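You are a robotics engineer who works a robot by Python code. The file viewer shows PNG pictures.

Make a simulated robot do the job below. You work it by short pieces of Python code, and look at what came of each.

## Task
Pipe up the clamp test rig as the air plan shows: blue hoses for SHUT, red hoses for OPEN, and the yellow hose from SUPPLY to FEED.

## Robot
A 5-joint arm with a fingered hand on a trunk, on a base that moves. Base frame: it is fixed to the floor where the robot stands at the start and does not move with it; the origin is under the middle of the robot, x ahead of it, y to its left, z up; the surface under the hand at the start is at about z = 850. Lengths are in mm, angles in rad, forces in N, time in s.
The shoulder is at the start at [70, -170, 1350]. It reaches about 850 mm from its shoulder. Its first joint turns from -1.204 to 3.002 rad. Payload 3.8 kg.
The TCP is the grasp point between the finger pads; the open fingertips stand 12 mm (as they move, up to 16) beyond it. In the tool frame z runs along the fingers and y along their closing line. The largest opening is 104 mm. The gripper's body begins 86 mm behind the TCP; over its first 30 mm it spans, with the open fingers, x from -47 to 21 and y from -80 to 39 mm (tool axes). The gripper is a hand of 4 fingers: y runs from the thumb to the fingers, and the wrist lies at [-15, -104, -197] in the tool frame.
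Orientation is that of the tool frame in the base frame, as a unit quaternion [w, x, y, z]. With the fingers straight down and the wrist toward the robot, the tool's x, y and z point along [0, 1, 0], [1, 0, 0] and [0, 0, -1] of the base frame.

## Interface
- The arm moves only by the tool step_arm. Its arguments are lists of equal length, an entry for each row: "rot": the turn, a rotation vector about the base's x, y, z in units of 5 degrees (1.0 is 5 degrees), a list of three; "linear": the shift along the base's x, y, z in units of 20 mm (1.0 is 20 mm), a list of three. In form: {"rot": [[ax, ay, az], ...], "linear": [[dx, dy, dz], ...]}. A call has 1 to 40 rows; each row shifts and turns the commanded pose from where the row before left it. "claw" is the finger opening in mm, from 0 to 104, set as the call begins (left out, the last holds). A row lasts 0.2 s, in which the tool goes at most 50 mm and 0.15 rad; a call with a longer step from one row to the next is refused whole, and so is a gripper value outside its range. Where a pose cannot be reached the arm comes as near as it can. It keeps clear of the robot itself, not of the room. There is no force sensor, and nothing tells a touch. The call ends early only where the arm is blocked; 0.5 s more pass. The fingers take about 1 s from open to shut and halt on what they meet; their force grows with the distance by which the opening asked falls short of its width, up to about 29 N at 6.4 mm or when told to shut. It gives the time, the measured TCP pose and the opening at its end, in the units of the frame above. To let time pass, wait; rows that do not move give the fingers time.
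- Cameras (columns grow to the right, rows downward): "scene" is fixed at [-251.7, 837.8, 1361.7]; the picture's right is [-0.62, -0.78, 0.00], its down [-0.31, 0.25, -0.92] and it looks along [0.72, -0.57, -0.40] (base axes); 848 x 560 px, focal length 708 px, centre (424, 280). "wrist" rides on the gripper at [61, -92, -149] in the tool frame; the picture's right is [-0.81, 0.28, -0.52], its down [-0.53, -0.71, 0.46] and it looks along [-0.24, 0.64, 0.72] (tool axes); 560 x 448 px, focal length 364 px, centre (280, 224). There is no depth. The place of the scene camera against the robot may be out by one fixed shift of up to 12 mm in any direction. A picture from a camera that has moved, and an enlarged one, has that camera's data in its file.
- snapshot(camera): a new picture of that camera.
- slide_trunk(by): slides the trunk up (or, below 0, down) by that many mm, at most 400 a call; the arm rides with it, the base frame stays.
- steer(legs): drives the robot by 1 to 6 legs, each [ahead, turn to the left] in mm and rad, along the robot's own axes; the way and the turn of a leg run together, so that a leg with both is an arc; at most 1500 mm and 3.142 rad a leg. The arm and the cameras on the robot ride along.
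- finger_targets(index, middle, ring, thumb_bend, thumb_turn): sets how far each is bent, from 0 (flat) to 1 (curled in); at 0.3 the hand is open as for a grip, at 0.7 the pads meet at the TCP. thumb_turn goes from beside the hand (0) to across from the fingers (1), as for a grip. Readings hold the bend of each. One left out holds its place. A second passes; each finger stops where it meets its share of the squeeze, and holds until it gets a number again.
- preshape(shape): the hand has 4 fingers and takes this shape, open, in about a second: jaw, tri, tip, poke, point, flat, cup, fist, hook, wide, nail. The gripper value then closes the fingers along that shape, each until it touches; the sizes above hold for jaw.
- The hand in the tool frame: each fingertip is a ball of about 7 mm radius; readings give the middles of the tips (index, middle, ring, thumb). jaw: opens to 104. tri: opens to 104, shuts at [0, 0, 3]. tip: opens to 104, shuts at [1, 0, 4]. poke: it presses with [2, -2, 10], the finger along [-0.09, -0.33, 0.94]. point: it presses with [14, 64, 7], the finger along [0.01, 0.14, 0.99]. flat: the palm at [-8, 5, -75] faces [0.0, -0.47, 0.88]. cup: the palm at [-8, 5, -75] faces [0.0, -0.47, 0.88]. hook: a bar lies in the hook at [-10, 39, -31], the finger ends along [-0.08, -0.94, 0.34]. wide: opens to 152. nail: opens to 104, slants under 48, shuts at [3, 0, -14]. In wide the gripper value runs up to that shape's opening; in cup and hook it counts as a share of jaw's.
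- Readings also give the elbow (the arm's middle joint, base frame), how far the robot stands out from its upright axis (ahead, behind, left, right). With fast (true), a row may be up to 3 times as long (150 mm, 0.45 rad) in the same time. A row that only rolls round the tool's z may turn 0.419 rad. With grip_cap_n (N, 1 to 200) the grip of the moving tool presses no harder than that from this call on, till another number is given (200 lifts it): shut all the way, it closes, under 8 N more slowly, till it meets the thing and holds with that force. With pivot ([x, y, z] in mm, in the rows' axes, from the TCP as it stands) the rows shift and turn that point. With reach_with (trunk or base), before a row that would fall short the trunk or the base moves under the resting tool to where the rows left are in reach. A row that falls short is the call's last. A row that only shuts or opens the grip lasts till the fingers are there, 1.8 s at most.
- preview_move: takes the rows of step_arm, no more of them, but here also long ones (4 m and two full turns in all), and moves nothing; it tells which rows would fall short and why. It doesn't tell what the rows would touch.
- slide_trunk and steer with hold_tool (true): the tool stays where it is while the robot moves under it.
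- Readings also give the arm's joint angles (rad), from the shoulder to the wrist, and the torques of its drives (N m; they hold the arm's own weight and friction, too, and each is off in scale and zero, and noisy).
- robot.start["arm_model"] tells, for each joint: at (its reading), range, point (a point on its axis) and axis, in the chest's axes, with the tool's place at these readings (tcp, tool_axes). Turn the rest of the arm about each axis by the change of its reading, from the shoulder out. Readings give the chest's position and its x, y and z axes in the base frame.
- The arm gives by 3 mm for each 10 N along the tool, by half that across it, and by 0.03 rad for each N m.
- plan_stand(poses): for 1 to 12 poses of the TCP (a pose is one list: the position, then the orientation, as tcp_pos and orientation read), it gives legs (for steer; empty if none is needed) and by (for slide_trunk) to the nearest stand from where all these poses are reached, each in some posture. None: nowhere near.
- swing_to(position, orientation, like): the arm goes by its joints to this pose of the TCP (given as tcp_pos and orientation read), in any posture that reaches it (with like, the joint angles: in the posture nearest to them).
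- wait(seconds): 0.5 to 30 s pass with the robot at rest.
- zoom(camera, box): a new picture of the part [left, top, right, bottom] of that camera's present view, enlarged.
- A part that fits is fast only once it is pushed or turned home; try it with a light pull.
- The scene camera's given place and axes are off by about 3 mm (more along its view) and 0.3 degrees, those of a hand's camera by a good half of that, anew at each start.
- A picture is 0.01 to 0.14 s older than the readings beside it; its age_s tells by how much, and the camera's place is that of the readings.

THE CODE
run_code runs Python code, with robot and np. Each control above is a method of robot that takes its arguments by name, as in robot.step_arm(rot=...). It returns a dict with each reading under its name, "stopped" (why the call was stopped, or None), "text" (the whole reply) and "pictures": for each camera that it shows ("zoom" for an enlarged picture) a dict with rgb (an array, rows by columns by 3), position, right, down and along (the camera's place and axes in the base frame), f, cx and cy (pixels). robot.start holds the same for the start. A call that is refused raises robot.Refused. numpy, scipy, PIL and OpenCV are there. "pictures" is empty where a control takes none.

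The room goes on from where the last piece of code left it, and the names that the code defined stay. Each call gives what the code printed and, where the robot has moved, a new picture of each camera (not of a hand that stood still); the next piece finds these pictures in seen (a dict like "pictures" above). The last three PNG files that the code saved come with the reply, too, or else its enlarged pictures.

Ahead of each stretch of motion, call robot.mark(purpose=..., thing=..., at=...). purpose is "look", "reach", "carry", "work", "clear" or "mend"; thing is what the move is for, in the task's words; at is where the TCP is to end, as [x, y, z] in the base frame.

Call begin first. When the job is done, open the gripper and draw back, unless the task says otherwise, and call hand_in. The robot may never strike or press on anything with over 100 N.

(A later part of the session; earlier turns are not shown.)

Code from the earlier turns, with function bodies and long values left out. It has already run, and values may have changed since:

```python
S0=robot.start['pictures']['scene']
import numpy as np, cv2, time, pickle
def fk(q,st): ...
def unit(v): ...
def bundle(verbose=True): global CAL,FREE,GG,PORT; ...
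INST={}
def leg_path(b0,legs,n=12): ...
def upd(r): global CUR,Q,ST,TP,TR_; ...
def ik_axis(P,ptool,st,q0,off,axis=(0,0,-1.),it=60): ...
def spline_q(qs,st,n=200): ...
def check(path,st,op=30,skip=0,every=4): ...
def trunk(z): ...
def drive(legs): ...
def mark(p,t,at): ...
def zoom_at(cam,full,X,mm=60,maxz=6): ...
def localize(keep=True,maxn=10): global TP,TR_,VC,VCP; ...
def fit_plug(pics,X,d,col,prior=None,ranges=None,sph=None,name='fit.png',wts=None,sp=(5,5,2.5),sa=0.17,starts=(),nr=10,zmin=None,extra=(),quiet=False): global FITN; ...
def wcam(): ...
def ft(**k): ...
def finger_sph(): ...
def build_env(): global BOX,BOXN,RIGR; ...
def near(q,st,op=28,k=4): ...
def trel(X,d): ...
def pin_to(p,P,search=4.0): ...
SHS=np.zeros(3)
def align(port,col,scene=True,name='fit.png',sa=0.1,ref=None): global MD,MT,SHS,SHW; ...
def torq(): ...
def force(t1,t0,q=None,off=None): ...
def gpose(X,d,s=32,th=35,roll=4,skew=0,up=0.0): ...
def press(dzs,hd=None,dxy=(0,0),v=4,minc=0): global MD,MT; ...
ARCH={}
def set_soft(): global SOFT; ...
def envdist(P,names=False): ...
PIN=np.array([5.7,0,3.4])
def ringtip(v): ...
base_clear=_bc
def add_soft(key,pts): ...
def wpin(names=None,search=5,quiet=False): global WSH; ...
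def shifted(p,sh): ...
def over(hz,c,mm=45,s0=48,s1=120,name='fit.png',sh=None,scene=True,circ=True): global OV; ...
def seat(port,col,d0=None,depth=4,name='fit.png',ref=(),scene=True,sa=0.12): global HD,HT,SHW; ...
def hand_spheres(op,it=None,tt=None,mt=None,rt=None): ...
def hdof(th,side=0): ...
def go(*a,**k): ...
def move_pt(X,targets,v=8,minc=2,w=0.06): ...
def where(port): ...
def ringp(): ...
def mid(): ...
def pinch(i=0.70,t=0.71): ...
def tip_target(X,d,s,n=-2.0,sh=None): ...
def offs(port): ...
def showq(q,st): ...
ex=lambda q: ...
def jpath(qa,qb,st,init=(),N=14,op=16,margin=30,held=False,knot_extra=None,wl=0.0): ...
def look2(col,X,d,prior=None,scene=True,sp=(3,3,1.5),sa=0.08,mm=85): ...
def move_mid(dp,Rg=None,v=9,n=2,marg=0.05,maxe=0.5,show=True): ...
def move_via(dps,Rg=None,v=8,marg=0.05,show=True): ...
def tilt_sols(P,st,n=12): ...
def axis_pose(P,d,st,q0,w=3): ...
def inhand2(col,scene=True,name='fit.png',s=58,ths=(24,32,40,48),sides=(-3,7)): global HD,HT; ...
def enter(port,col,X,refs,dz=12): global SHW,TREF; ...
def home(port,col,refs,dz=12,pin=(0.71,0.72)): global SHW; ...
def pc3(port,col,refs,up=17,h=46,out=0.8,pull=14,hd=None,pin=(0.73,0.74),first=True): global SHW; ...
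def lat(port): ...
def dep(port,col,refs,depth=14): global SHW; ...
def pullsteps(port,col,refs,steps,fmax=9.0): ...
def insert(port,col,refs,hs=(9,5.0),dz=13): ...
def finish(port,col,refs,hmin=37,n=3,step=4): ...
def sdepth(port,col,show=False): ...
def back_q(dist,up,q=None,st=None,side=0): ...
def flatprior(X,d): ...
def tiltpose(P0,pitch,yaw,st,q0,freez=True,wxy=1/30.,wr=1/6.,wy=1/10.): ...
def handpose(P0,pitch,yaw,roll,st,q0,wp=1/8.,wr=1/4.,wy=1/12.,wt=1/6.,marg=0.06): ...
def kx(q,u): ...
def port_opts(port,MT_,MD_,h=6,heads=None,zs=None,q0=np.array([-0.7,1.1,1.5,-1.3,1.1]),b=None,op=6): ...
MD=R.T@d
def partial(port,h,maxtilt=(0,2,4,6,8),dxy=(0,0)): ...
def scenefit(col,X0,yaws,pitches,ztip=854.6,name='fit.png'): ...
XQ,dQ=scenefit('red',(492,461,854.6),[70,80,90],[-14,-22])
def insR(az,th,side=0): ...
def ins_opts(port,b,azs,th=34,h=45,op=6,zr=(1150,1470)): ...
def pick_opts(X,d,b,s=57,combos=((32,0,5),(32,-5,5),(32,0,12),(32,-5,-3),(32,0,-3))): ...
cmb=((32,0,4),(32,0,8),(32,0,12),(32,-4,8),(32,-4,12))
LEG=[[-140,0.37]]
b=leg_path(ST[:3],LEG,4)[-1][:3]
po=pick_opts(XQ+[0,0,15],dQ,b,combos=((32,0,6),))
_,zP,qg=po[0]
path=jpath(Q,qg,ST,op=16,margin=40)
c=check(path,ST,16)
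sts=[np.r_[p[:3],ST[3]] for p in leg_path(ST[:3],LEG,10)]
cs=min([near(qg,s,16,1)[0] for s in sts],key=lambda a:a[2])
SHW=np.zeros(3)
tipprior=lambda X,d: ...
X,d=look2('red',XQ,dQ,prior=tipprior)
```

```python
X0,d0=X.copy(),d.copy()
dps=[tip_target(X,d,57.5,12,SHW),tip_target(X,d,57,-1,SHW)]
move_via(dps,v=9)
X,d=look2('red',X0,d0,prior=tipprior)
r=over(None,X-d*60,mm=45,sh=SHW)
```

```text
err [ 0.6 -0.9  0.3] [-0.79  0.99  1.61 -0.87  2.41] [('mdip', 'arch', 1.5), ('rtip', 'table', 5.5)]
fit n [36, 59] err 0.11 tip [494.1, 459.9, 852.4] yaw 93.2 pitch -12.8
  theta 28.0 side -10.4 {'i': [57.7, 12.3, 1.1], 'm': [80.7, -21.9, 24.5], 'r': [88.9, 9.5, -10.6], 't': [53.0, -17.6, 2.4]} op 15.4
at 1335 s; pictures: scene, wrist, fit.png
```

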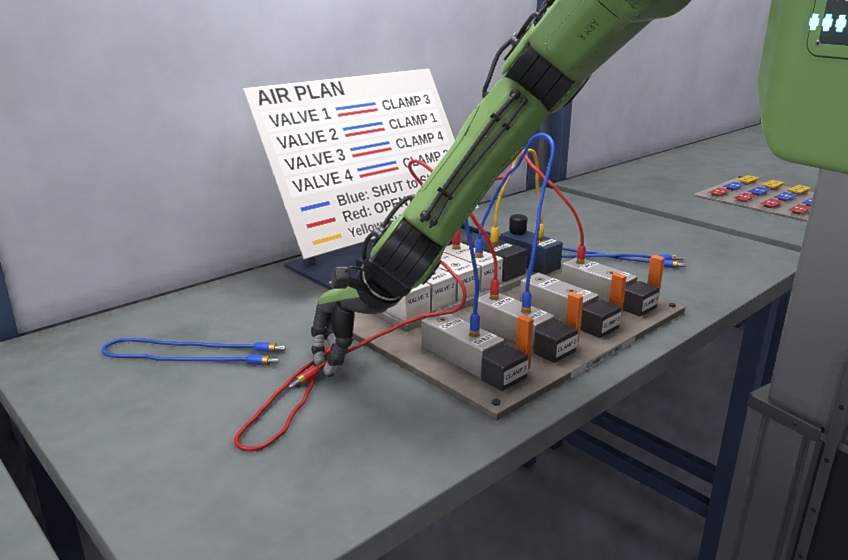

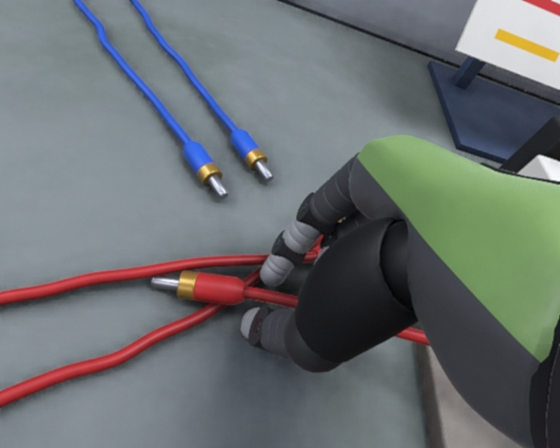

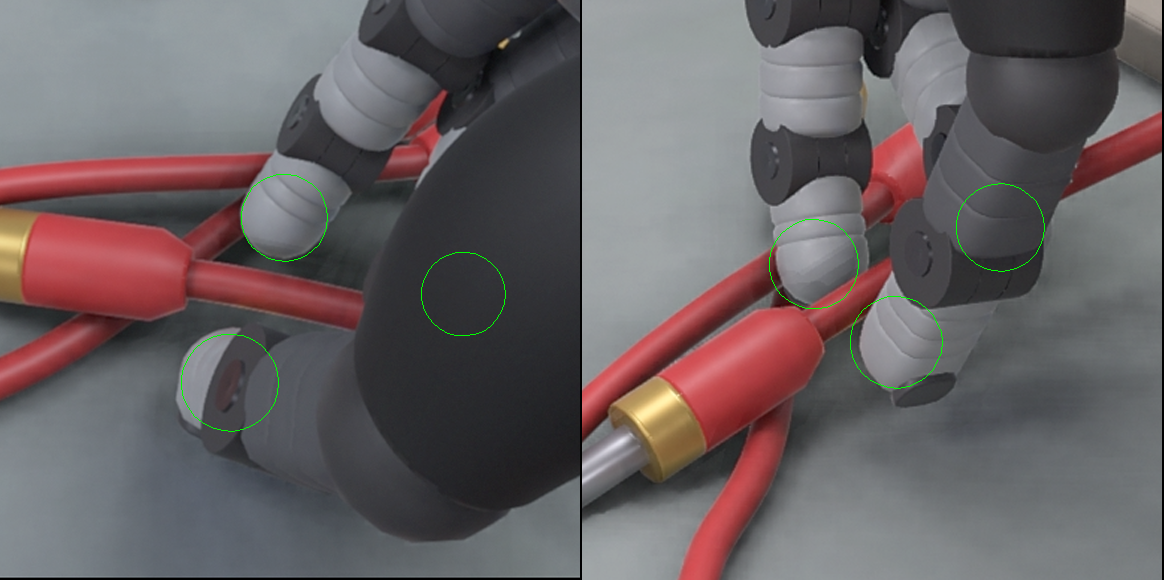

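```python
ok=pinch(0.705,0.715)
X,d=look2('red',X,d,prior=tipprior)
if ok and CUR['opening']>2.8:
    ft(ring=0.77);RING=np.array(CUR['fingertips'][2])
    mark('carry','red hose plug to CLAMP 1 OPEN',PORT['C1O']+[0,0,70])
    move_mid([0,0,22],v=10)
    HT=TR_.T@(X+[0,0,22]-TP);HD=TR_.T@d
    X,d=inhand2('red',scene=True,s=57)
r=over(None,ringp(),mm=60,sh=SHW)
```

```text
{'index': 0.705, 'thumb_bend': 0.715, 'thumb_turn': 0.965} t 1335.7 fingers op 4.0 bend [0.67, 0.86, 0.62, 0.7, 0.99] [[6.1, 8.8, 5.4], [-9.2, -13.6, -29.8], [-27.7, 18.7, 0.1], [5.2, -9.8, 3.8]] 
   pinch op 4.0 apart 18.7
fit n [35, 60] err 0.12 tip [494.0, 460.7, 853.9] yaw 92.6 pitch -10.8
  theta 26.0 side -9.9 {'i': [56.0, 6.1, 1.1], 'm': [80.9, -20.9, 26.1], 'r': [89.9, 10.3, -8.9], 't': [54.3, -12.4, 2.2]} op 4.0
{'ring': 0.77} t 1337.1 fingers op 4.0 bend [0.67, 0.86, 0.76, 0.7, 0.99] [[6.1, 8.8, 5.4], [-9.2, -13.6, -29.8], [-27.2, -5.0, -10.8], [5.2, -9.8, 3.8]] 
err [-0.6  0.7 -0.3] [('rtip', 'arch', 1.9), ('rdip', 'arch', 9.4)]
t 1338.9 n [64, 24] tip [501.3, 457.7, 857.1] yaw/pitch 87 -29.3 | theta 45.0 side -4.3 op 4.0 s/y/deep {'i': [58.8, 4.6, -2.3], 'm': [92.7, -20.8, -15.7], 'r': [92.7, -11.5, 10.2], 't': [59.2, -14.1, -2.3]}
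at 1339 s; pictures: scene, wrist, fit.png
```

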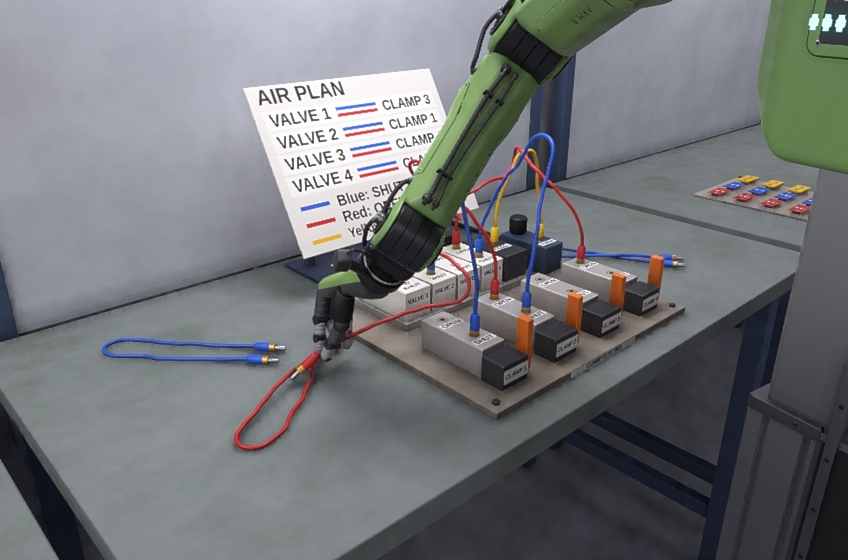

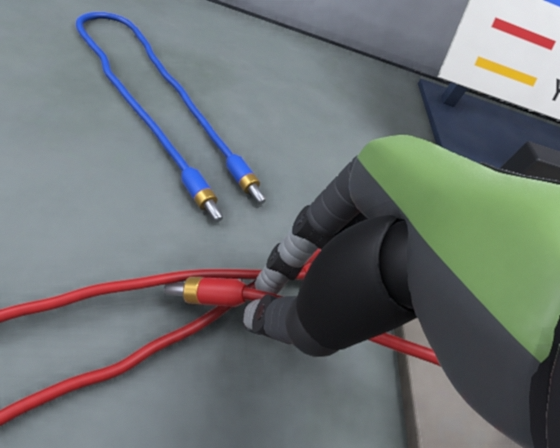

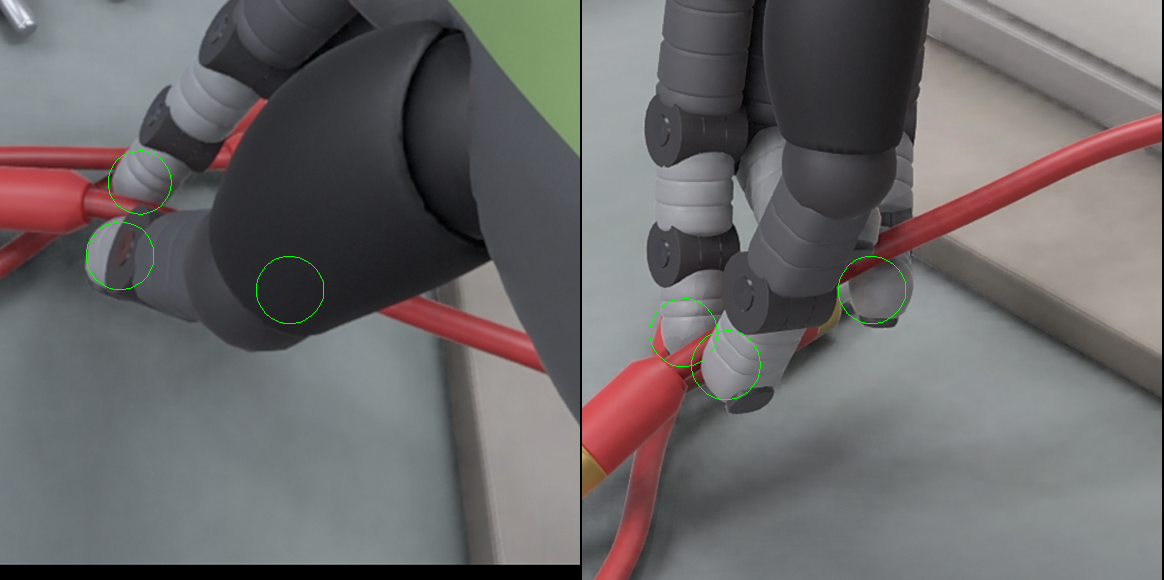

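```python
ARCH.pop('q',None);set_soft()
HD=hdof(38,-3);HT=PIN+HD*58
for th in (34,38,42): print(th,[(a,round(z),q.round(2).tolist()) for a,z,q in ins_opts('C1O',ST[:3],(-90,-80,-70,-60),th=th,h=60,zr=(1150,1487))])
for z in (1416,1450,1480):
    st=np.r_[ST[:3],z]
    for P0 in [(470,380,1080),(450,300,1080),(440,260,1020)]:
        q=axis_pose(np.array(P0,float),np.array([0,0,-1.]),st,np.array([-0.9,1.1,1.5,-1.2,1.4]));q=q[0] if isinstance(q,tuple) else q
        print(z,q.round(2),showq(q,st),fk(q,st)[1][2,1].round(2),[(n[0],n[1],round(n[2])) for n in near(q,st,6,2)])
```

```text
34 [(-80, 1451, [-0.74, 0.86, 1.83, -1.88, 1.28]), (-70, 1417, [-0.92, 0.99, 2.01, -1.86, 1.36])]
38 [(-80, 1469, [-0.75, 0.84, 1.8, -1.79, 1.33]), (-70, 1433, [-0.94, 0.98, 1.99, -1.77, 1.41])]
42 [(-80, 1486, [-0.77, 0.83, 1.78, -1.7, 1.38]), (-70, 1448, [-0.96, 0.98, 1.97, -1.68, 1.47])]
1416 [-1.03  1.5   2.25 -1.89  1.17] ([470, 381, 1079], 'plug', (-59, -72), 'z', (-37, -22)) -0.07 [('tip_', 'arch', 142), ('tmcp', 'arch', 145)]
1416 [-1.03  1.28  2.27 -1.89  0.16] ([451, 303, 1074], 'plug', (-78, -24), 'z', (-32, 2)) -0.8 [('tip_', 'arch', 69), ('ttip', 'arch', 76)]
1416 [-1.03  1.17  2.17 -1.89  1.05] ([440, 261, 1018], 'plug', (-97, -67), 'z', (-57, -21)) -0.24 [('tip_', 'arch', 33), ('tmcp', 'arch', 36)]
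1450 [-0.84  1.29  2.17 -1.86  1.27] ([470, 380, 1080], 'plug', (-13, -86), 'z', (-46, -35)) 0.09 [('tip_', 'arch', 145), ('rtip', 'arch', 147)]
1450 [-1.03  1.28  2.22 -1.89  0.93] ([450, 301, 1078], 'plug', (-87, -62), 'z', (-48, -17)) -0.3 [('tip_', 'arch', 66), ('ttip', 'arch', 71)]
1450 [-1.03  1.12  2.11 -1.82  1.51] ([440, 260, 1020], 'plug', (-28, -90), 'z', (-62, -38)) 0.05 [('tip_', 'arch', 34), ('tmcp', 'arch', 37)]
1480 [-0.62  1.08  2.03 -1.88  1.11] ([470, 380, 1080], 'plug', (156, -90), 'z', (-58, -38)) 0.05 [('fa', 'arch', 146), ('rtip', 'arch', 147)]
1480 [-1.03  1.24  2.18 -1.87  1.48] ([450, 300, 1080], 'plug', (-21, -88), 'z', (-54, -36)) 0.08 [('rtip', 'arch', 65), ('tip_', 'arch', 67)]
1480 [-0.82  0.95  1.95 -1.87  1.38] ([440, 260, 1020], 'plug', (-174, -90), 'z', (-72, -38)) 0.05 [('rtip', 'arch', 38), ('tip_', 'arch', 38)]
at 1339 s; pictures: none, as the robot has not moved
```

```python
trunk(1480)
q1=axis_pose(np.array([470,365,1080.]),np.array([0,0,-1.]),ST,np.array([-0.7,1.1,2.05,-1.85,1.2]));q1=q1[0] if isinstance(q1,tuple) else q1
def kx(q,u):
    t,R,_,_=fk(q,ST);p=t+R@PIN
    return np.array([max(R[2,1]-0.02,0)*25,max(p[1]-430,0)/15,max(345-p[1],0)/15,max(440-p[0],0)/15])
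path=jpath(Q,q1,ST,op=6,held=True,knot_extra=kx);c=check(path,ST,6)
for q in list(path[::33])+[path[-1]]: print(q.round(2),showq(q,ST),fk(q,ST)[1][2,1].round(2))
if c[0]>15 and max(fk(q,ST)[1][2,1] for q in path[::10])<0.2:
    go(path,v=13,w=0.08,quiet=True)
    X,d=inhand2('red',scene=True,s=58,ths=(30,38,46),sides=(-8,0,10))
```

```text
t 1340.4 stopped None tcp [493.0, 399.7, 953.1] op 4.0 st [-102.6, 241.4, 1.476, 1479.9] q [-0.88, 1.09, 1.69, -0.9, 2.54] model-meas [-0.5, -0.6, 1.4] 0.15
path: min clear (72.1, 'fa', 'arch') at 0.0 self 227 z 955.0 1087.0 len 159.0
[-0.88  1.09  1.69 -0.9   2.54] ([493, 405, 953], 'plug', (85, -22), 'z', (78, -74)) 0.02
[-0.98  1.18  1.76 -0.86  2.27] ([469, 399, 956], 'plug', (105, -34), 'z', (84, -86)) 0.02
[-1.03  1.25  1.84 -0.94  1.98] ([458, 393, 968], 'plug', (123, -48), 'z', (-53, -80)) 0.02
[-1.03  1.29  1.93 -1.11  1.74] ([458, 386, 989], 'plug', (134, -61), 'z', (-48, -67)) 0.02
[-1.    1.29  2.01 -1.32  1.54] ([461, 379, 1016], 'plug', (143, -73), 'z', (-45, -55)) 0.01
[-0.95  1.27  2.07 -1.53  1.38] ([465, 372, 1046], 'plug', (152, -82), 'z', (-46, -45)) 0.01
[-0.86  1.23  2.11 -1.76  1.28] ([470, 365, 1079], 'plug', (165, -90), 'z', (-49, -38)) 0.05
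[-0.85  1.23  2.11 -1.76  1.28] ([470, 365, 1080], 'plug', (129, -90), 'z', (-49, -38)) 0.05
t 1345.6 n [49, 60] tip [471.1, 377.0, 1026.5] yaw/pitch 42 -77.8 | theta 37.2 side 9.3 op 4.2 s/y/deep {'i': [50.7, 12.6, 8.9], 'm': [87.3, -4.9, -9.2], 'r': [88.9, 4.6, 15.0], 't': [55.3, -5.5, 8.9]}
at 1346 s; pictures: scene, wrist, fit.png
```

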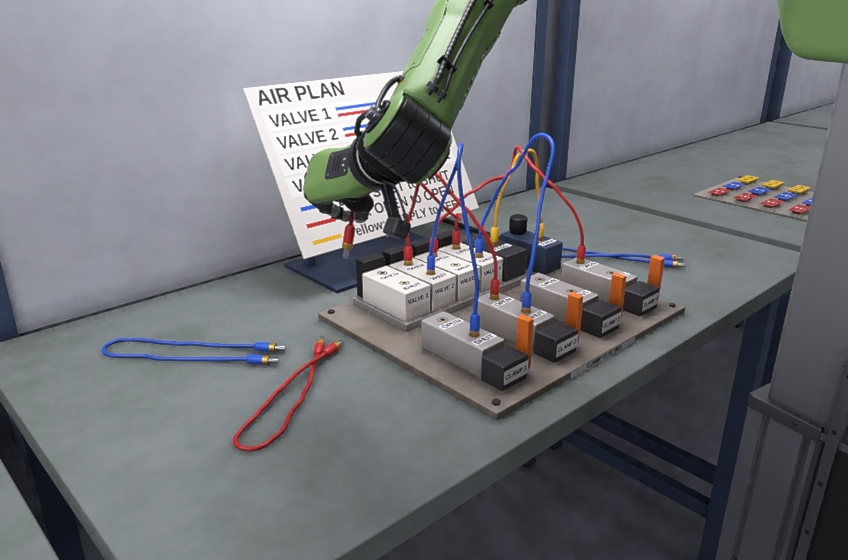

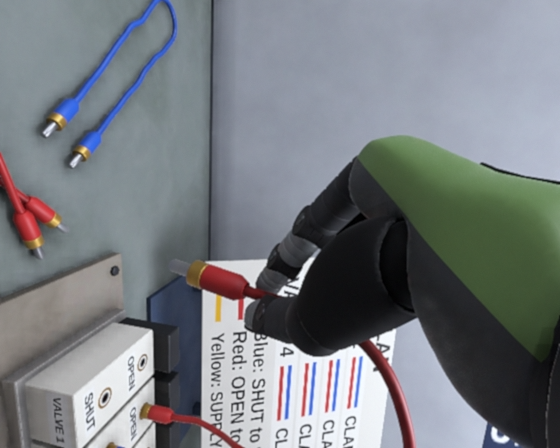

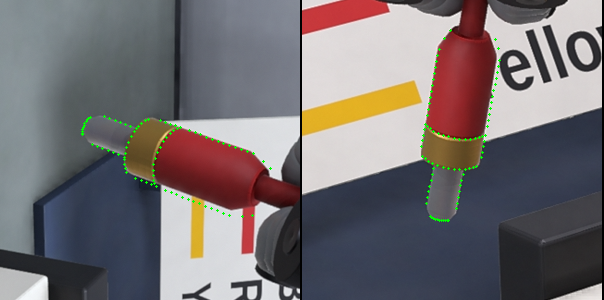

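```python
hd_=hdof(37,6);MT=PIN+hd_*57;HT=MT.copy();HD=hd_
q2,e,a=ik_axis(PORT['C1O']+[0,4,20],hd_,ST,np.array([-0.8,0.95,1.9,-1.75,1.3]),MT);print(q2.round(2),e,a,showq(q2,ST),near(q2,ST,6,4))
if e<1 and a<1:
    path=jpath(Q,q2,ST,op=6,held=True,margin=25);c=check(path,ST,6);tips=np.array([fk(q,ST)[0]+fk(q,ST)[1]@MT for q in path[::20]]);print(tips.round().tolist())
    if c[0]>5 and tips[:,2].min()>925:
        go(path,v=11,w=0.06,quiet=True)
        X,d=inhand2('red',scene=True,s=57,ths=(30,38,46),sides=(-5,5,12));X,d=align('C1O','red',ref=['V1S']);X,d=align('C1O','red',ref=['V1S'])
```

```text
[-0.84  0.9   1.87 -1.7   1.23] 2.40200240844595e-13 1.2074182697257333e-06 ([437, 243, 985], 'plug', (118, -90), 'z', (-74, -37)) [('tip_', 'arch', 26.0), ('tmcp', 'arch', 27.9), ('thenar', 'arch', 37.8), ('mtip', 'arch', 38.1)]
path: min clear (26.0, 'tip_', 'arch') at 1.0 self 199 z 992.0 1087.0 len 158.0
[[477.0, 371.0, 1024.0], [473.0, 359.0, 1014.0], [469.0, 346.0, 1004.0], [466.0, 333.0, 994.0], [462.0, 320.0, 984.0], [458.0, 307.0, 975.0], [453.0, 294.0, 965.0], [449.0, 281.0, 956.0], [445.0, 269.0, 946.0], [441.0, 256.0, 937.0]]
t 1349.0 n [67, 6] tip [439.8, 245.6, 923.3] yaw/pitch 113 -83.5 | theta 30.3 side 5.6 op 4.2 s/y/deep {'i': [58.6, 6.0, -5.1], 'm': [91.6, -12.9, -28.1], 'r': [96.6, -4.7, -3.9], 't': [62.9, -12.8, -5.1]}
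t 1349.0 n [58, 44] tip [438.1, 245.1, 926.8] yaw/pitch 108 -84.3 | theta 31.1 side 6.0 op 4.2 s/y/deep {'i': [55.1, 8.2, -3.8], 'm': [88.6, -10.4, -26.4], 'r': [93.2, -2.1, -2.1], 't': [59.6, -10.5, -3.8]}
   cam shifts [[-0.1, -1.7, 2.1], [-0.0, 0.0, -0.0]] tip-port [1.36, 5.68, 18.26] tilt [-1.8, 5.4]
t 1349.0 n [57, 41] tip [438.1, 245.1, 926.7] yaw/pitch 109 -84.2 | theta 31.0 side 6.0 op 4.2 s/y/deep {'i': [55.2, 8.1, -4.0], 'm': [88.6, -10.5, -26.6], 'r': [93.3, -2.3, -2.3], 't': [59.7, -10.6, -4.0]}
   cam shifts [[-0.1, -1.7, 2.1], [-0.0, 0.0, -0.0]] tip-port [1.43, 5.62, 18.18] tilt [-1.9, 5.5]
at 1349 s; pictures: scene, wrist, fit.png
```

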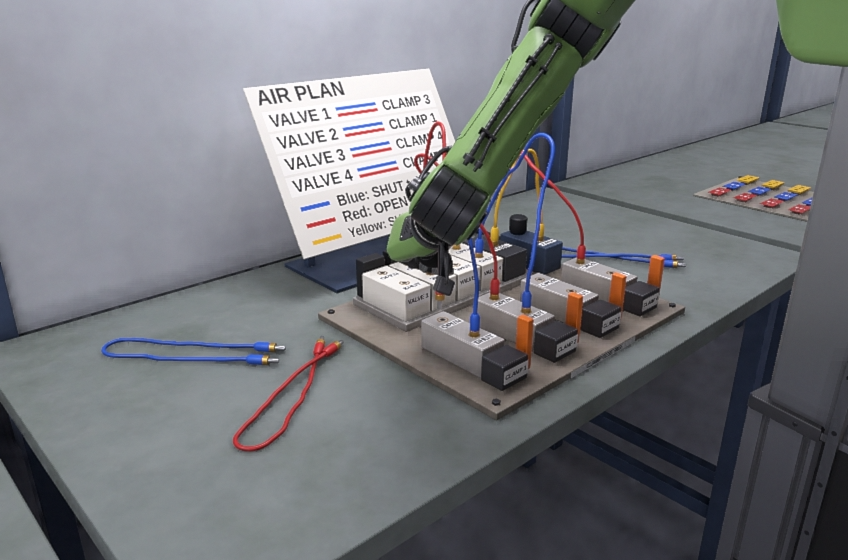

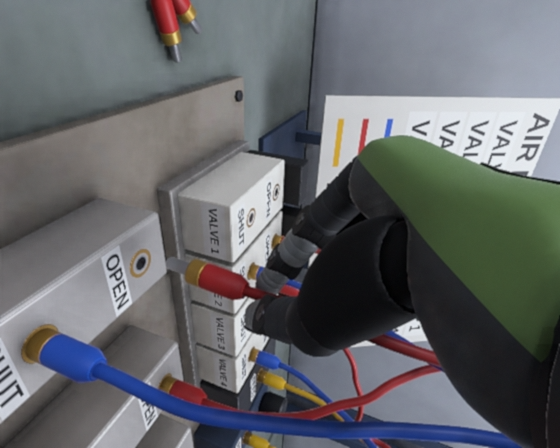

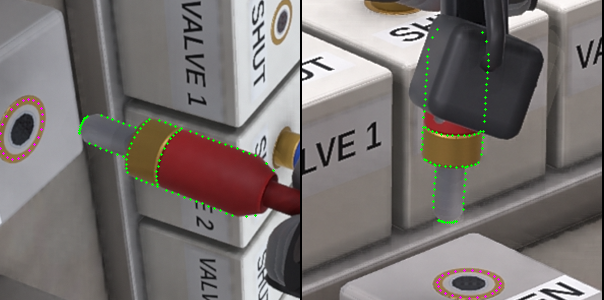

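```python
def align2(port,col,X,d,ref=(),sy=0.8,sn=1.5,n0=-0.8,name='fit.png'):
    """as align, with the plug's axis held to pass through the pinch"""
    global MT,MD,SHW,SHS,HT,HD
    P=PORT[port];c=(P+X+[0,0,25])/2;mm=max(80,np.linalg.norm(X-P)+65);pics=[]
    for p,kd in ((zoom_at('wrist',wcam(),c,mm),'w'),(zoom_at('scene',S0,c,mm),'s')):
        if p is None: continue
        sh=None
        for n in [port]+list(ref):
            f,sh=pin_to(p,PORT[n])
            if sh is not None: break
        if sh is None: f=shifted(p,SHW if kd=='w' else SHS)
        elif kd=='s': SHS=sh
        else: SHW=sh
        pics.append(f)
    m=mid()+SHW;T=np.array(CUR['fingertips']);yv=TR_@unit(T[0]-T[3])
    def prior(X,d):
        v=m-X;v=v-(v@d)*d;y=unit(yv-(yv@d)*d);n=np.cross(y,d);n=n if n@TR_[:,2]<0 else -n
        return [v@y/sy,(v@n-n0)/sn]
    for k in range(2): X,d=fit_plug(pics,X,d,col,prior,None,finger_sph(),name if k else None,sp=(3,3,3),sa=0.12,zmin=P[2],quiet=True)
    t,R,_,_=fk(Q,ST);MT=R.T@(X-t);MD=R.T@d;HT=TR_.T@(X-SHW-TP);HD=TR_.T@d;trel(X-SHW,d)
    rw=unit(X-pics[0]['position']);rs=unit(X-pics[-1]['position'])
    print('   n',FITN,'tip-port',(X-P).round(2).tolist(),'tilt',np.degrees(d[:2]).round(1).tolist(),'parallax',np.degrees(np.arccos(min(1,rw@rs))).round(),'prior',np.round(prior(X,d),1));return X,d
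X,d=align2('C1O','red',X,d,ref=['V1S'])
q=partial('C1O',7)
if q is not None:
    path=spline_q([Q,(Q+q)/2,q],ST);go(path,v=7,w=0.04,acc=4,v1=3,quiet=True)
    t,R,_,_=fk(Q,ST);X,d=align2('C1O','red',t+R@MT,R@MD,ref=['V1S'])
```

```text
theta 31.7 side 6.7 {'i': [56.5, 8.8, 0.7], 'm': [90.5, -9.8, 22.6], 'r': [94.7, -1.1, -1.6], 't': [61.2, -9.9, 0.4]} op 4.2
   n [62, 42] tip-port [0.36, 6.57, 19.14] tilt [-1.0, 5.1] parallax 7.0 prior [-0.7  0.9]
tilt left 0 [-0.67  0.81  1.73 -1.81  1.12] az -83 [('tip_', 'arch', 29.9), ('tmcp', 'arch', 37.6), ('ttip', 'arch', 41.1)]
  theta 32.3 side 6.1 {'i': [55.4, 8.1, 0.5], 'm': [89.3, -10.8, 22.0], 'r': [93.4, -2.2, -2.2], 't': [59.9, -10.6, 0.1]} op 4.2
   n [55, 58] tip-port [-0.79, 2.26, 7.11] tilt [-0.8, -0.2] parallax 10.0 prior [-1.6  0.7]
at 1351 s; pictures: scene, wrist, fit.png
```

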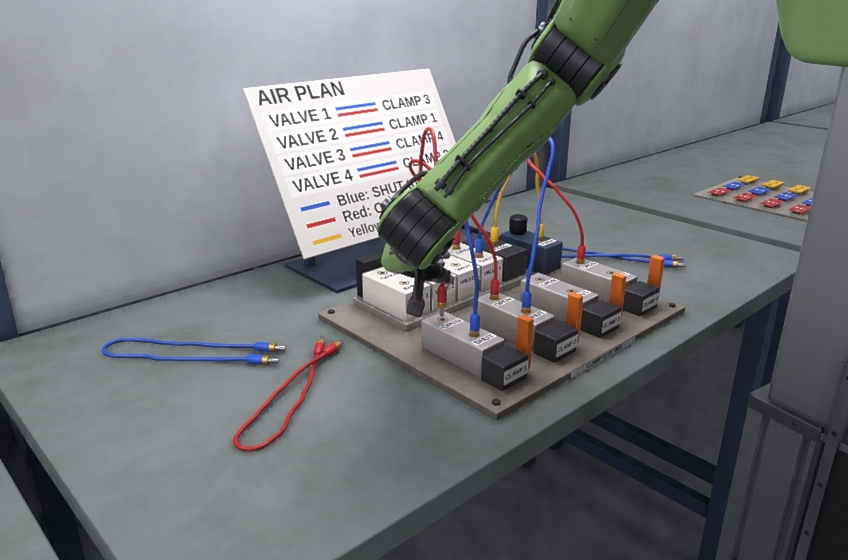

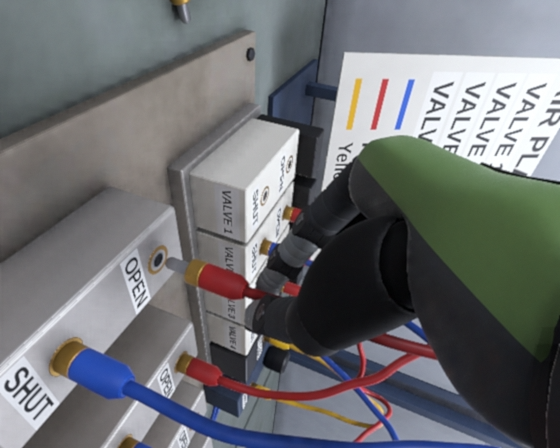

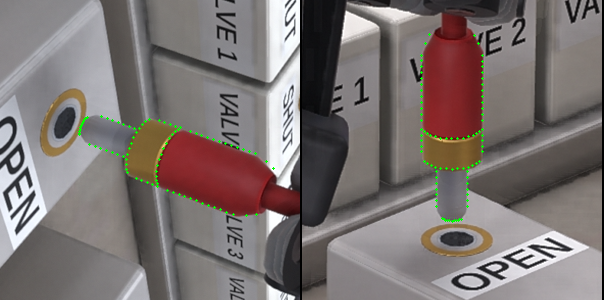

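```python
P=PORT['C1O'];refs=['V1S','V1O']
mark('work','red hose plug into CLAMP 1 OPEN',P+[0,0,42])
move_pt(X,[P+[-0.2,0.3,3],P+[0.2,-0.2,0],P+[0.1,-0.1,-4]],v=5,minc=-8);TREF=torq();SHW=wpin(refs)
X,d=seat('C1O','red',d0=np.zeros(3),depth=4,sa=0.06,name=None);where('C1O')
r=over(None,P+[0,0,25],mm=42,sh=SHW)
```

```text
t 1351.7 az -85 op 4.2 clear 30
wpin ['V1S'] [-0.4 -1.   0.7] res 0.02
seat n [40, 45] tip-port [0.2, 0.1, -4.9] top leans [4.3, -5.0]
  theta 26.4 side 3.2 {'i': [57.3, 4.4, 4.2], 'm': [87.8, -16.3, 29.0], 'r': [94.9, -7.8, 5.4], 't': [60.8, -14.5, 4.1]} op 4.2
  out/left/up  mid [1.6, -1.1, 54.4] index [0.8, 8.2, 52.1] thumb [2.5, -10.4, 56.8] az -85 op 4.2 [('tip_', 'arch', 30.8), ('tmcp', 'arch', 38.7)]
at 1352 s; pictures: scene, wrist, fit.png
```

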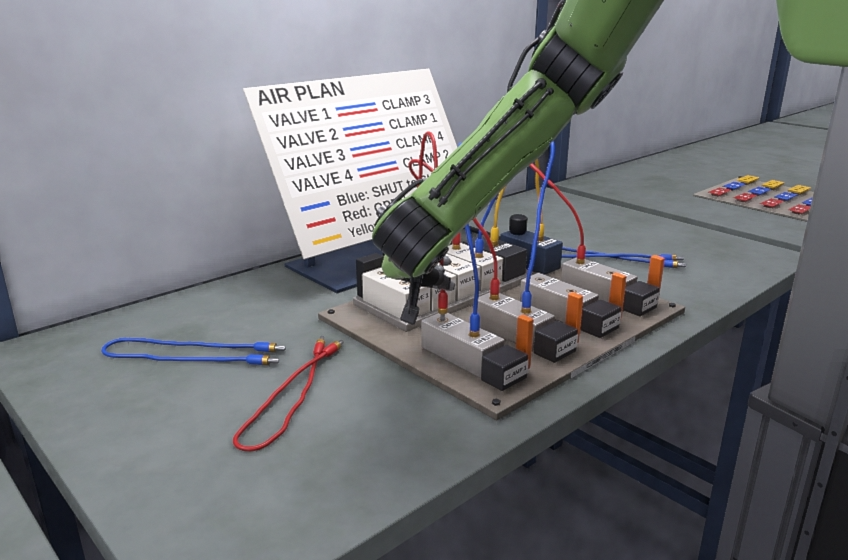

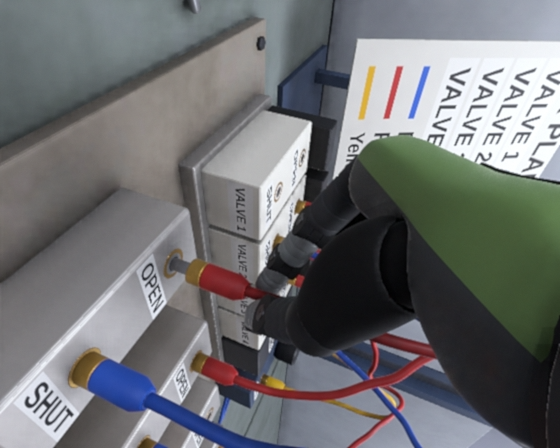

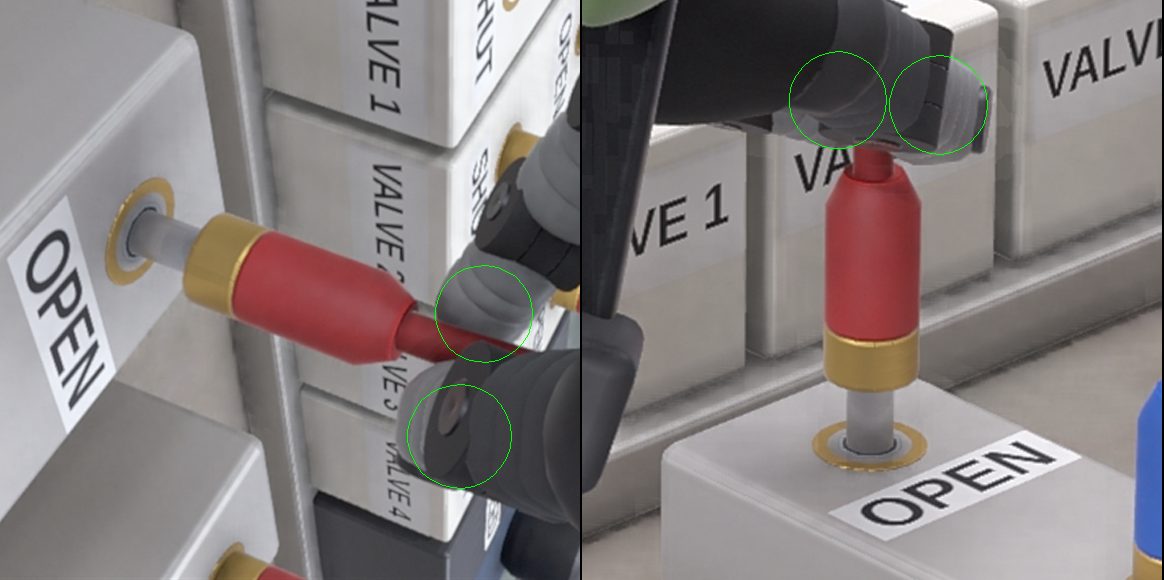

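```python
def drive_home(port,col,refs,dz=10,hmin=35.5,pull=True,pin=(0.735,0.745)):
    global TREF,SHW
    if pin and not pinch(*pin): print('PINCH WEAK');return False
    TREF=torq();trunk(ST[3]-dz);F=force(torq(),TREF)[0];SHW=wpin(refs);print('>>> F',F,'offs',offs(port).round(1))
    if np.abs(offs(port)[:2]).max()>6: return False
    press([-1,-2],dxy=lat(port)*0.8,minc=-40)
    for k in range(5):
        F=force(torq(),TREF)[0];SHW=wpin(refs);o=offs(port);print('>>> F',F,'offs',o.round(1),'op',CUR['opening'])
        if F[2]>15.5 and o[2]<43: break
        if o[2]<hmin or CUR['opening']>5.5 or np.abs(o[:2]).max()>5 or F[2]>24: break
        trunk(ST[3]-3.5)
    dd=dep(port,col,refs,15);print('>>> DEPTH',round(dd,1));where(port)
    if dd<13.8 or F[2]<13 or not pull: return False
    mark('work',f'{col} hose plug in {port}, light pull',PORT[port]+[0,0,46])
    trunk(ST[3]+(F[2]+4.5)/2.0)
    for k in range(3):
        F=force(torq(),TREF)[0];print('>>> PULL',F,'op',CUR['opening'])
        if F[2]<-3.5 or ST[3]>1485: break
        trunk(ST[3]+2.2)
    dd=dep(port,col,refs,15);print('>>> DEPTH',round(dd,1));return dd>13.8
print(drive_home('C1O','red',refs))
r=over(None,P+[0,0,25],mm=42,sh=SHW)
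```

```text
{'index': 0.735, 'thumb_bend': 0.745, 'thumb_turn': 0.965} t 1352.5 fingers op 2.6 bend [0.67, 0.86, 0.76, 0.71, 0.99] [[5.5, 9.8, 5.1], [-9.2, -13.6, -29.8], [-26.0, -4.7, -11.2], [4.7, -7.4, 3.3]] 
   pinch op 2.6 apart 17.3
t 1354.0 stopped None tcp [438.0, 242.3, 959.1] op 2.5 st [-104.0, 241.9, 1.476, 1469.7] q [-0.62, 0.78, 1.66, -1.8, 1.11] model-meas [-1.8, -0.9, 0.3] 0.14
wpin [] [0. 0. 0.] res None
>>> F [ 0.4 -0.3  7.4] offs [-2.5  1.6 44.3]
t 1354.8 tcp [436.4, 240.9, 958.7] op 2.0 torq [-1.93  7.21  2.63  0.83  0.36] F [ 1.3 -0.1  8.3]
wpin [] [0. 0. 0.] res None
>>> F [ 1.3 -0.1  8.3] offs [-1.5 -0.5 44.2] op 2.0
t 1355.5 stopped None tcp [436.1, 240.2, 955.8] op 1.5 st [-103.9, 242.5, 1.476, 1465.5] q [-0.62, 0.78, 1.66, -1.8, 1.12] model-meas [-1.0, 0.2, -0.1] 0.21
wpin [] [0. 0. 0.] res None
>>> F [ 0.4 -0.2 11.9] offs [-0.7 -0.9 41.6] op 1.5
t 1356.2 stopped None tcp [436.3, 240.8, 951.4] op 1.4 st [-102.6, 242.6, 1.476, 1460.6] q [-0.62, 0.78, 1.66, -1.8, 1.12] model-meas [0.1, -0.4, -0.6] 0.21
wpin [] [0. 0. 0.] res None
>>> F [ 1.3  0.3 12.4] offs [-1.2 -0.9 37. ] op 1.4
t 1356.8 stopped None tcp [436.1, 240.1, 950.8] op 1.4 st [-105.4, 243.3, 1.476, 1461.1] q [-0.62, 0.78, 1.65, -1.8, 1.11] model-meas [-2.1, 1.3, -1.4] 0.15
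wpin [] [0. 0. 0.] res None
>>> F [ 3.6  0.2 19.5] offs [-0.5 -1.2 36.4] op 1.4
wpin [] [0. 0. 0.] res None
seat n [26, 16] tip-port [-2.1, 4.7, -17.4] top leans [11.1, -14.9]
  theta 15.2 side -2.3 {'i': [52.0, -0.1, 10.5], 'm': [74.5, -22.5, 40.1], 'r': [85.6, -17.0, 18.1], 't': [52.4, -16.4, 11.7]} op 1.4
>>> DEPTH 17.4
  out/left/up  mid [-0.5, -1.2, 36.4] index [-0.6, 6.8, 34.8] thumb [-0.4, -9.2, 38.1] az -86 op 1.4 [('tip_', 'plugC1S', 23.1), ('itip', 'C1', 25.7)]
t 1357.5 stopped None tcp [437.7, 239.2, 956.7] op 1.5 st [-100.7, 243.5, 1.476, 1469.7] q [-0.63, 0.78, 1.66, -1.79, 1.12] model-meas [0.1, 0.8, 0.6] 0.22
>>> PULL [-0.1  1.5 -3.4] op 1.5
t 1358.2 stopped None tcp [437.8, 238.9, 958.6] op 1.5 st [-101.2, 242.8, 1.476, 1472.8] q [-0.63, 0.78, 1.66, -1.79, 1.12] model-meas [-0.1, 0.1, 1.6] 0.1
>>> PULL [ 0.1  0.5 -8.2] op 1.5
wpin ['V1S'] [-0.4 -1.1  0.9] res 0.02
seat n [22, 21] tip-port [-0.5, 1.6, -16.0] top leans [3.8, -7.2]
  theta 24.4 side 4.1 {'i': [59.8, 5.2, 4.2], 'm': [88.3, -14.6, 29.7], 'r': [95.5, -6.4, 5.2], 't': [61.4, -10.5, 5.1]} op 1.5
>>> DEPTH 16.0
True
at 1358 s; pictures: scene, wrist, fit.png
```

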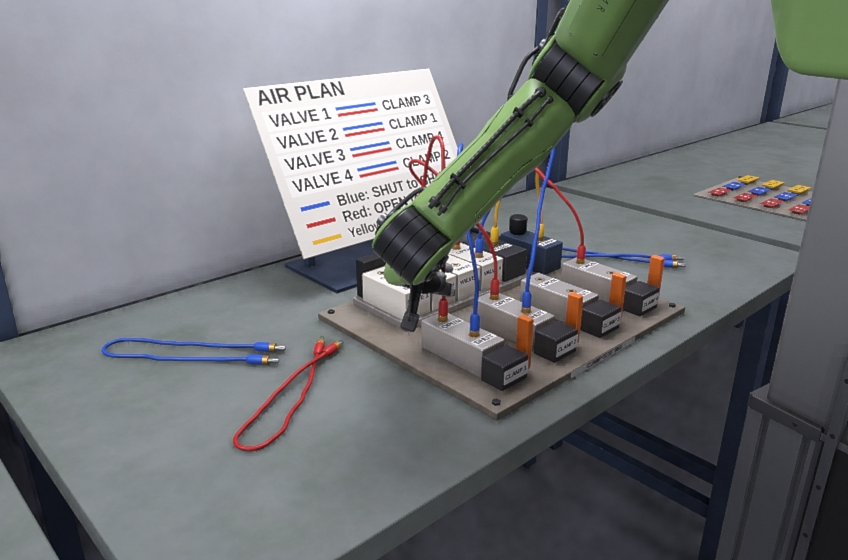

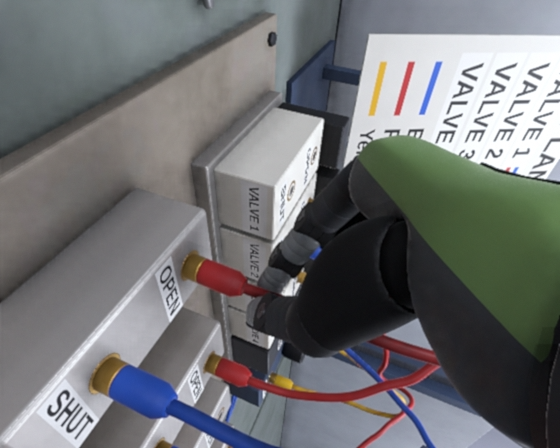

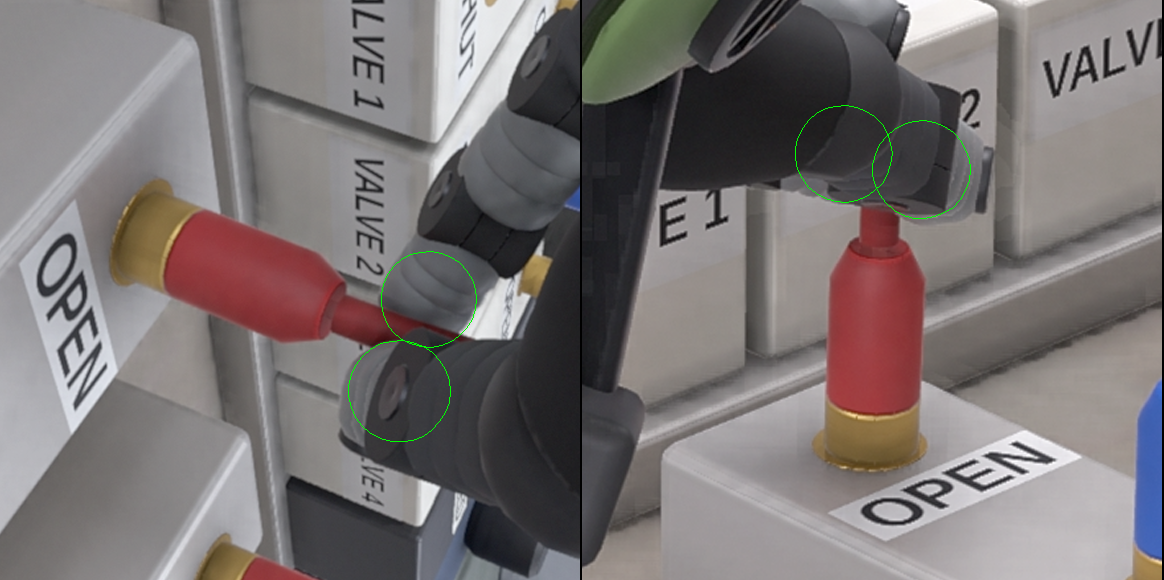

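```python
INST['C1O']='red';build_env()
RING=np.array(ringtip(0.55));qs=back_q(95,25,side=5);print(showq(qs[-1],ST),[near(q,ST,16,2) for q in qs[1:]])
mark('clear','red hose at CLAMP 1 OPEN',fk(qs[-1],ST)[0])
ft(index=0.635,thumb_bend=0.65,thumb_turn=0.965,ring=0.55)
go(spline_q(qs,ST),v=13,w=0.07,quiet=True)
z=robot.zoom(camera='scene',box=[330,90,690,330])
for k_,v_ in ARCH.items(): print(k_,v_[::7].round().astype(int).tolist())
```

```text
([435, 334, 979], 'plug', (124, -79), 'z', (-88, -34)) [[('ttip', 'plugC1O', 22.0), ('itip', 'plugC1O', 22.4)], [('ttip', 'plugC1O', 52.6), ('itip', 'plugC1O', 53.6)], [('ttip', 'plugC1O', 85.6), ('itip', 'plugC1O', 86.5)]]
{'index': 0.635, 'thumb_bend': 0.65, 'thumb_turn': 0.965, 'ring': 0.55} t 1359.1 fingers op 16.6 bend [0.63, 0.86, 0.58, 0.64, 0.99] [[5.8, 15.5, 4.2], [-8.8, -13.6, -30.4], [-27.3, 23.7, -0.2], [5.3, -15.4, 2.7]] 
a [[559, 57, 957], [536, 51, 1034], [494, 44, 1105], [458, 43, 1147], [432, 50, 1147], [411, 70, 1102], [392, 103, 1024], [382, 126, 941]]
r [[444, 130, 941], [454, 145, 1005], [490, 177, 1053], [543, 198, 1090], [587, 181, 1076], [580, 134, 1028], [590, 84, 989], [614, 60, 957]]
y [[586, -3, 958], [587, -8, 1004], [585, -21, 1048], [582, -40, 1088], [573, -74, 1082], [570, -91, 1041], [568, -100, 996], [568, -102, 950]]
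t [[609, 116, 957], [639, 82, 1007], [669, 21, 1026], [656, -16, 1078], [597, -35, 1082], [536, -54, 1051], [486, -77, 1005], [459, -89, 941]]
d [[552, 168, 960], [548, 170, 1027], [526, 179, 1089], [485, 195, 1137], [434, 213, 1124], [396, 227, 1073], [377, 234, 1011], [374, 235, 944]]
at 1361 s; pictures: scene, wrist, 3195_zoom.png
```

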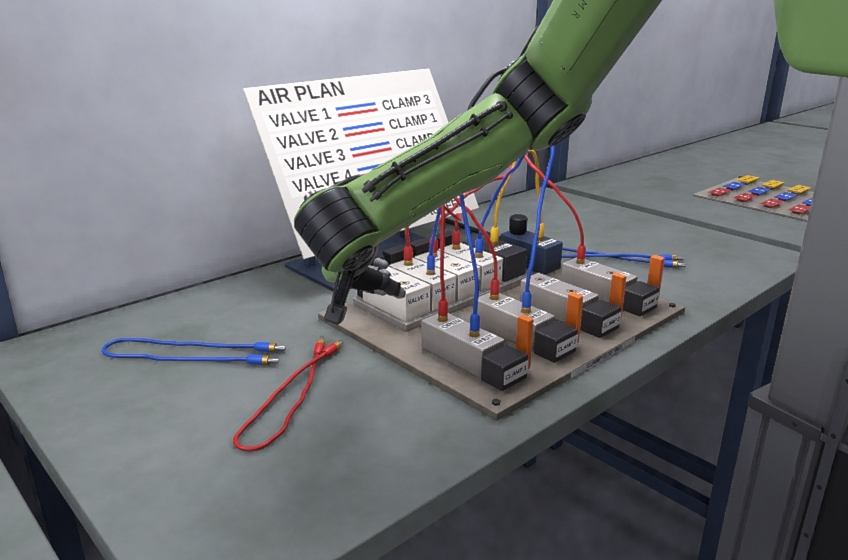

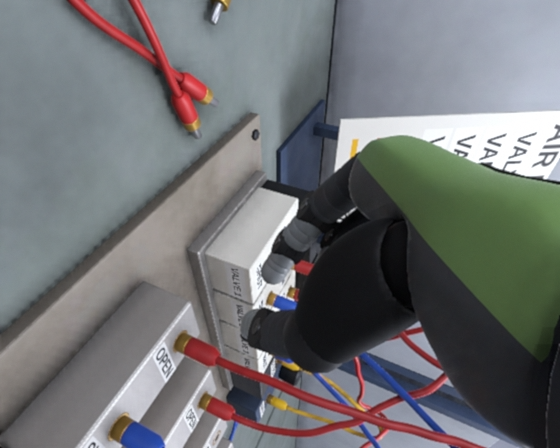

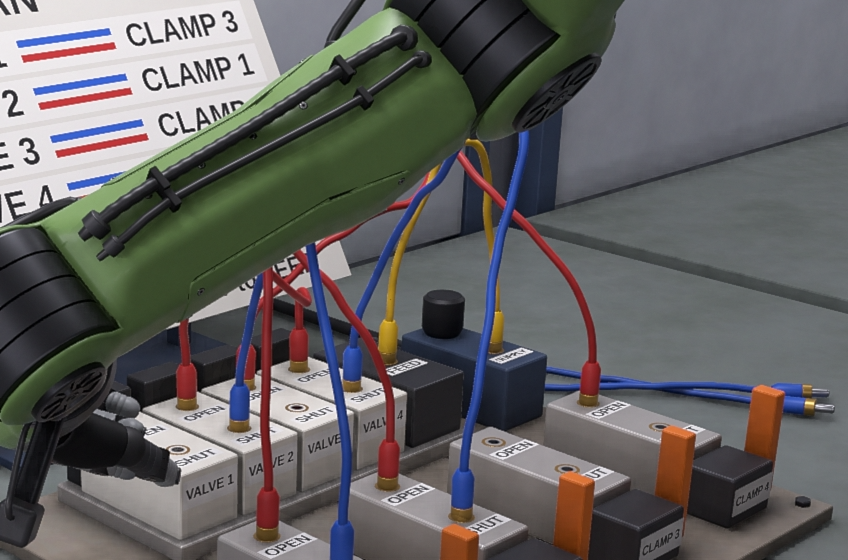

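```python
def on_plane(px,A,B,pic=None):
    f=shifted(S0,np.zeros(3)) if pic is None else pic;r=unit(np.array(f['along'])+np.array(f['right'])*(px[0]-f['cx'])/f['f']+np.array(f['down'])*(px[1]-f['cy'])/f['f'])
    n=np.cross(B-A,[0,0,1.]);return np.array(f['position'])+r*((A-f['position'])@n)/(r@n)
apx=on_plane((437,135),PORT['V2O'],PORT['C1O']);print(apx.round())
A_,B_=PORT['V2O'],PORT['C1O']
add_soft('q',[A_+[0,0,36],A_+[-5,2,110],(570,186,1105),(515,208,1150),(465,228,1105),B_+[3,-1,130],B_+[0,0,36]])
RING=np.array(ringtip(0.76))
def hand_clear(port,az,th,side,h=42,k=3):
    """clearance of the hand alone (no arm)"""
    R=insR(az,th,side);t=PORT[port]+[0,0,h]-R@PIN;S=hand_spheres(8);Pp=S[:,:3]@R.T+t;out=[]
    for key,A in ARCH.items():
        A=A[np.linalg.norm(A-PORT[port]-[0,0,60],axis=1)>1];dd=np.linalg.norm(Pp[:,None]-A[None],axis=2).min(1)-S[:,3]-3;i=dd.argmin()
        if dd[i]<12: out.append((key,round(dd[i]),i))
    keep=globals()['SOFT'];globals()['SOFT']=np.zeros((1,3));e=envdist(Pp[2:])-S[2:,3];globals()['SOFT']=keep
    return round(e.min()),out
print(insR(0,34,15).T@np.array([0,0,-1.]),hdof(34,15))
for az in (-10,0,10,20,30,40,50):
    print('V3S',az,[hand_clear('V3S',az,th,sd) for th,sd in ((32,0),(40,0),(34,15))])
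```

```text
[ 469.  227. 1167.]
[0.8  0.26 0.54] [0.8  0.26 0.54]
V3S -10 [(20, [('a', -20, np.int64(24)), ('r', 9, np.int64(14))]), (21, [('a', -20, np.int64(24)), ('r', 5, np.int64(14))]), (15, [('a', -28, np.int64(24)), ('r', 1, np.int64(21)), ('d', 4, np.int64(16))])]
V3S 0 [(21, [('a', 4, np.int64(24)), ('r', 9, np.int64(14))]), (22, [('a', 2, np.int64(24)), ('r', 5, np.int64(14))]), (18, [('a', -28, np.int64(24)), ('r', 8, np.int64(14)), ('d', 7, np.int64(16))])]
V3S 10 [(19, [('r', 8, np.int64(14))]), (20, [('a', -4, np.int64(23)), ('r', 5, np.int64(14))]), (21, [('a', -11, np.int64(25)), ('r', 9, np.int64(14))])]
V3S 20 [(17, [('a', 6, np.int64(20)), ('r', 8, np.int64(14))]), (18, [('a', -8, np.int64(23)), ('r', 5, np.int64(14))]), (24, [('a', -3, np.int64(23)), ('r', 10, np.int64(14))])]
V3S 30 [(15, [('a', -4, np.int64(20)), ('r', 7, np.int64(14)), ('t', 6, np.int64(26))]), (18, [('a', -15, np.int64(20)), ('r', 5, np.int64(14))]), (22, [('a', -10, np.int64(23)), ('r', 11, np.int64(14))])]
V3S 40 [(15, [('a', -11, np.int64(20)), ('r', 7, np.int64(14)), ('t', -15, np.int64(26))]), (17, [('a', -15, np.int64(20)), ('r', 5, np.int64(14)), ('t', -15, np.int64(26))]), (22, [('a', -10, np.int64(23)), ('t', 1, np.int64(26))])]
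V3S 50 [(15, [('a', -9, np.int64(7)), ('r', 7, np.int64(14)), ('y', -10, np.int64(25)), ('t', -22, np.int64(24))]), (18, [('a', -14, np.int64(8)), ('r', 6, np.int64(14)), ('y', -17, np.int64(25)), ('t', -9, np.int64(24))]), (22, [('a', -14, np.int64(20)), ('t', -19, np.int64(26))])]
at 1361 s; pictures: none, as the robot has not moved
```

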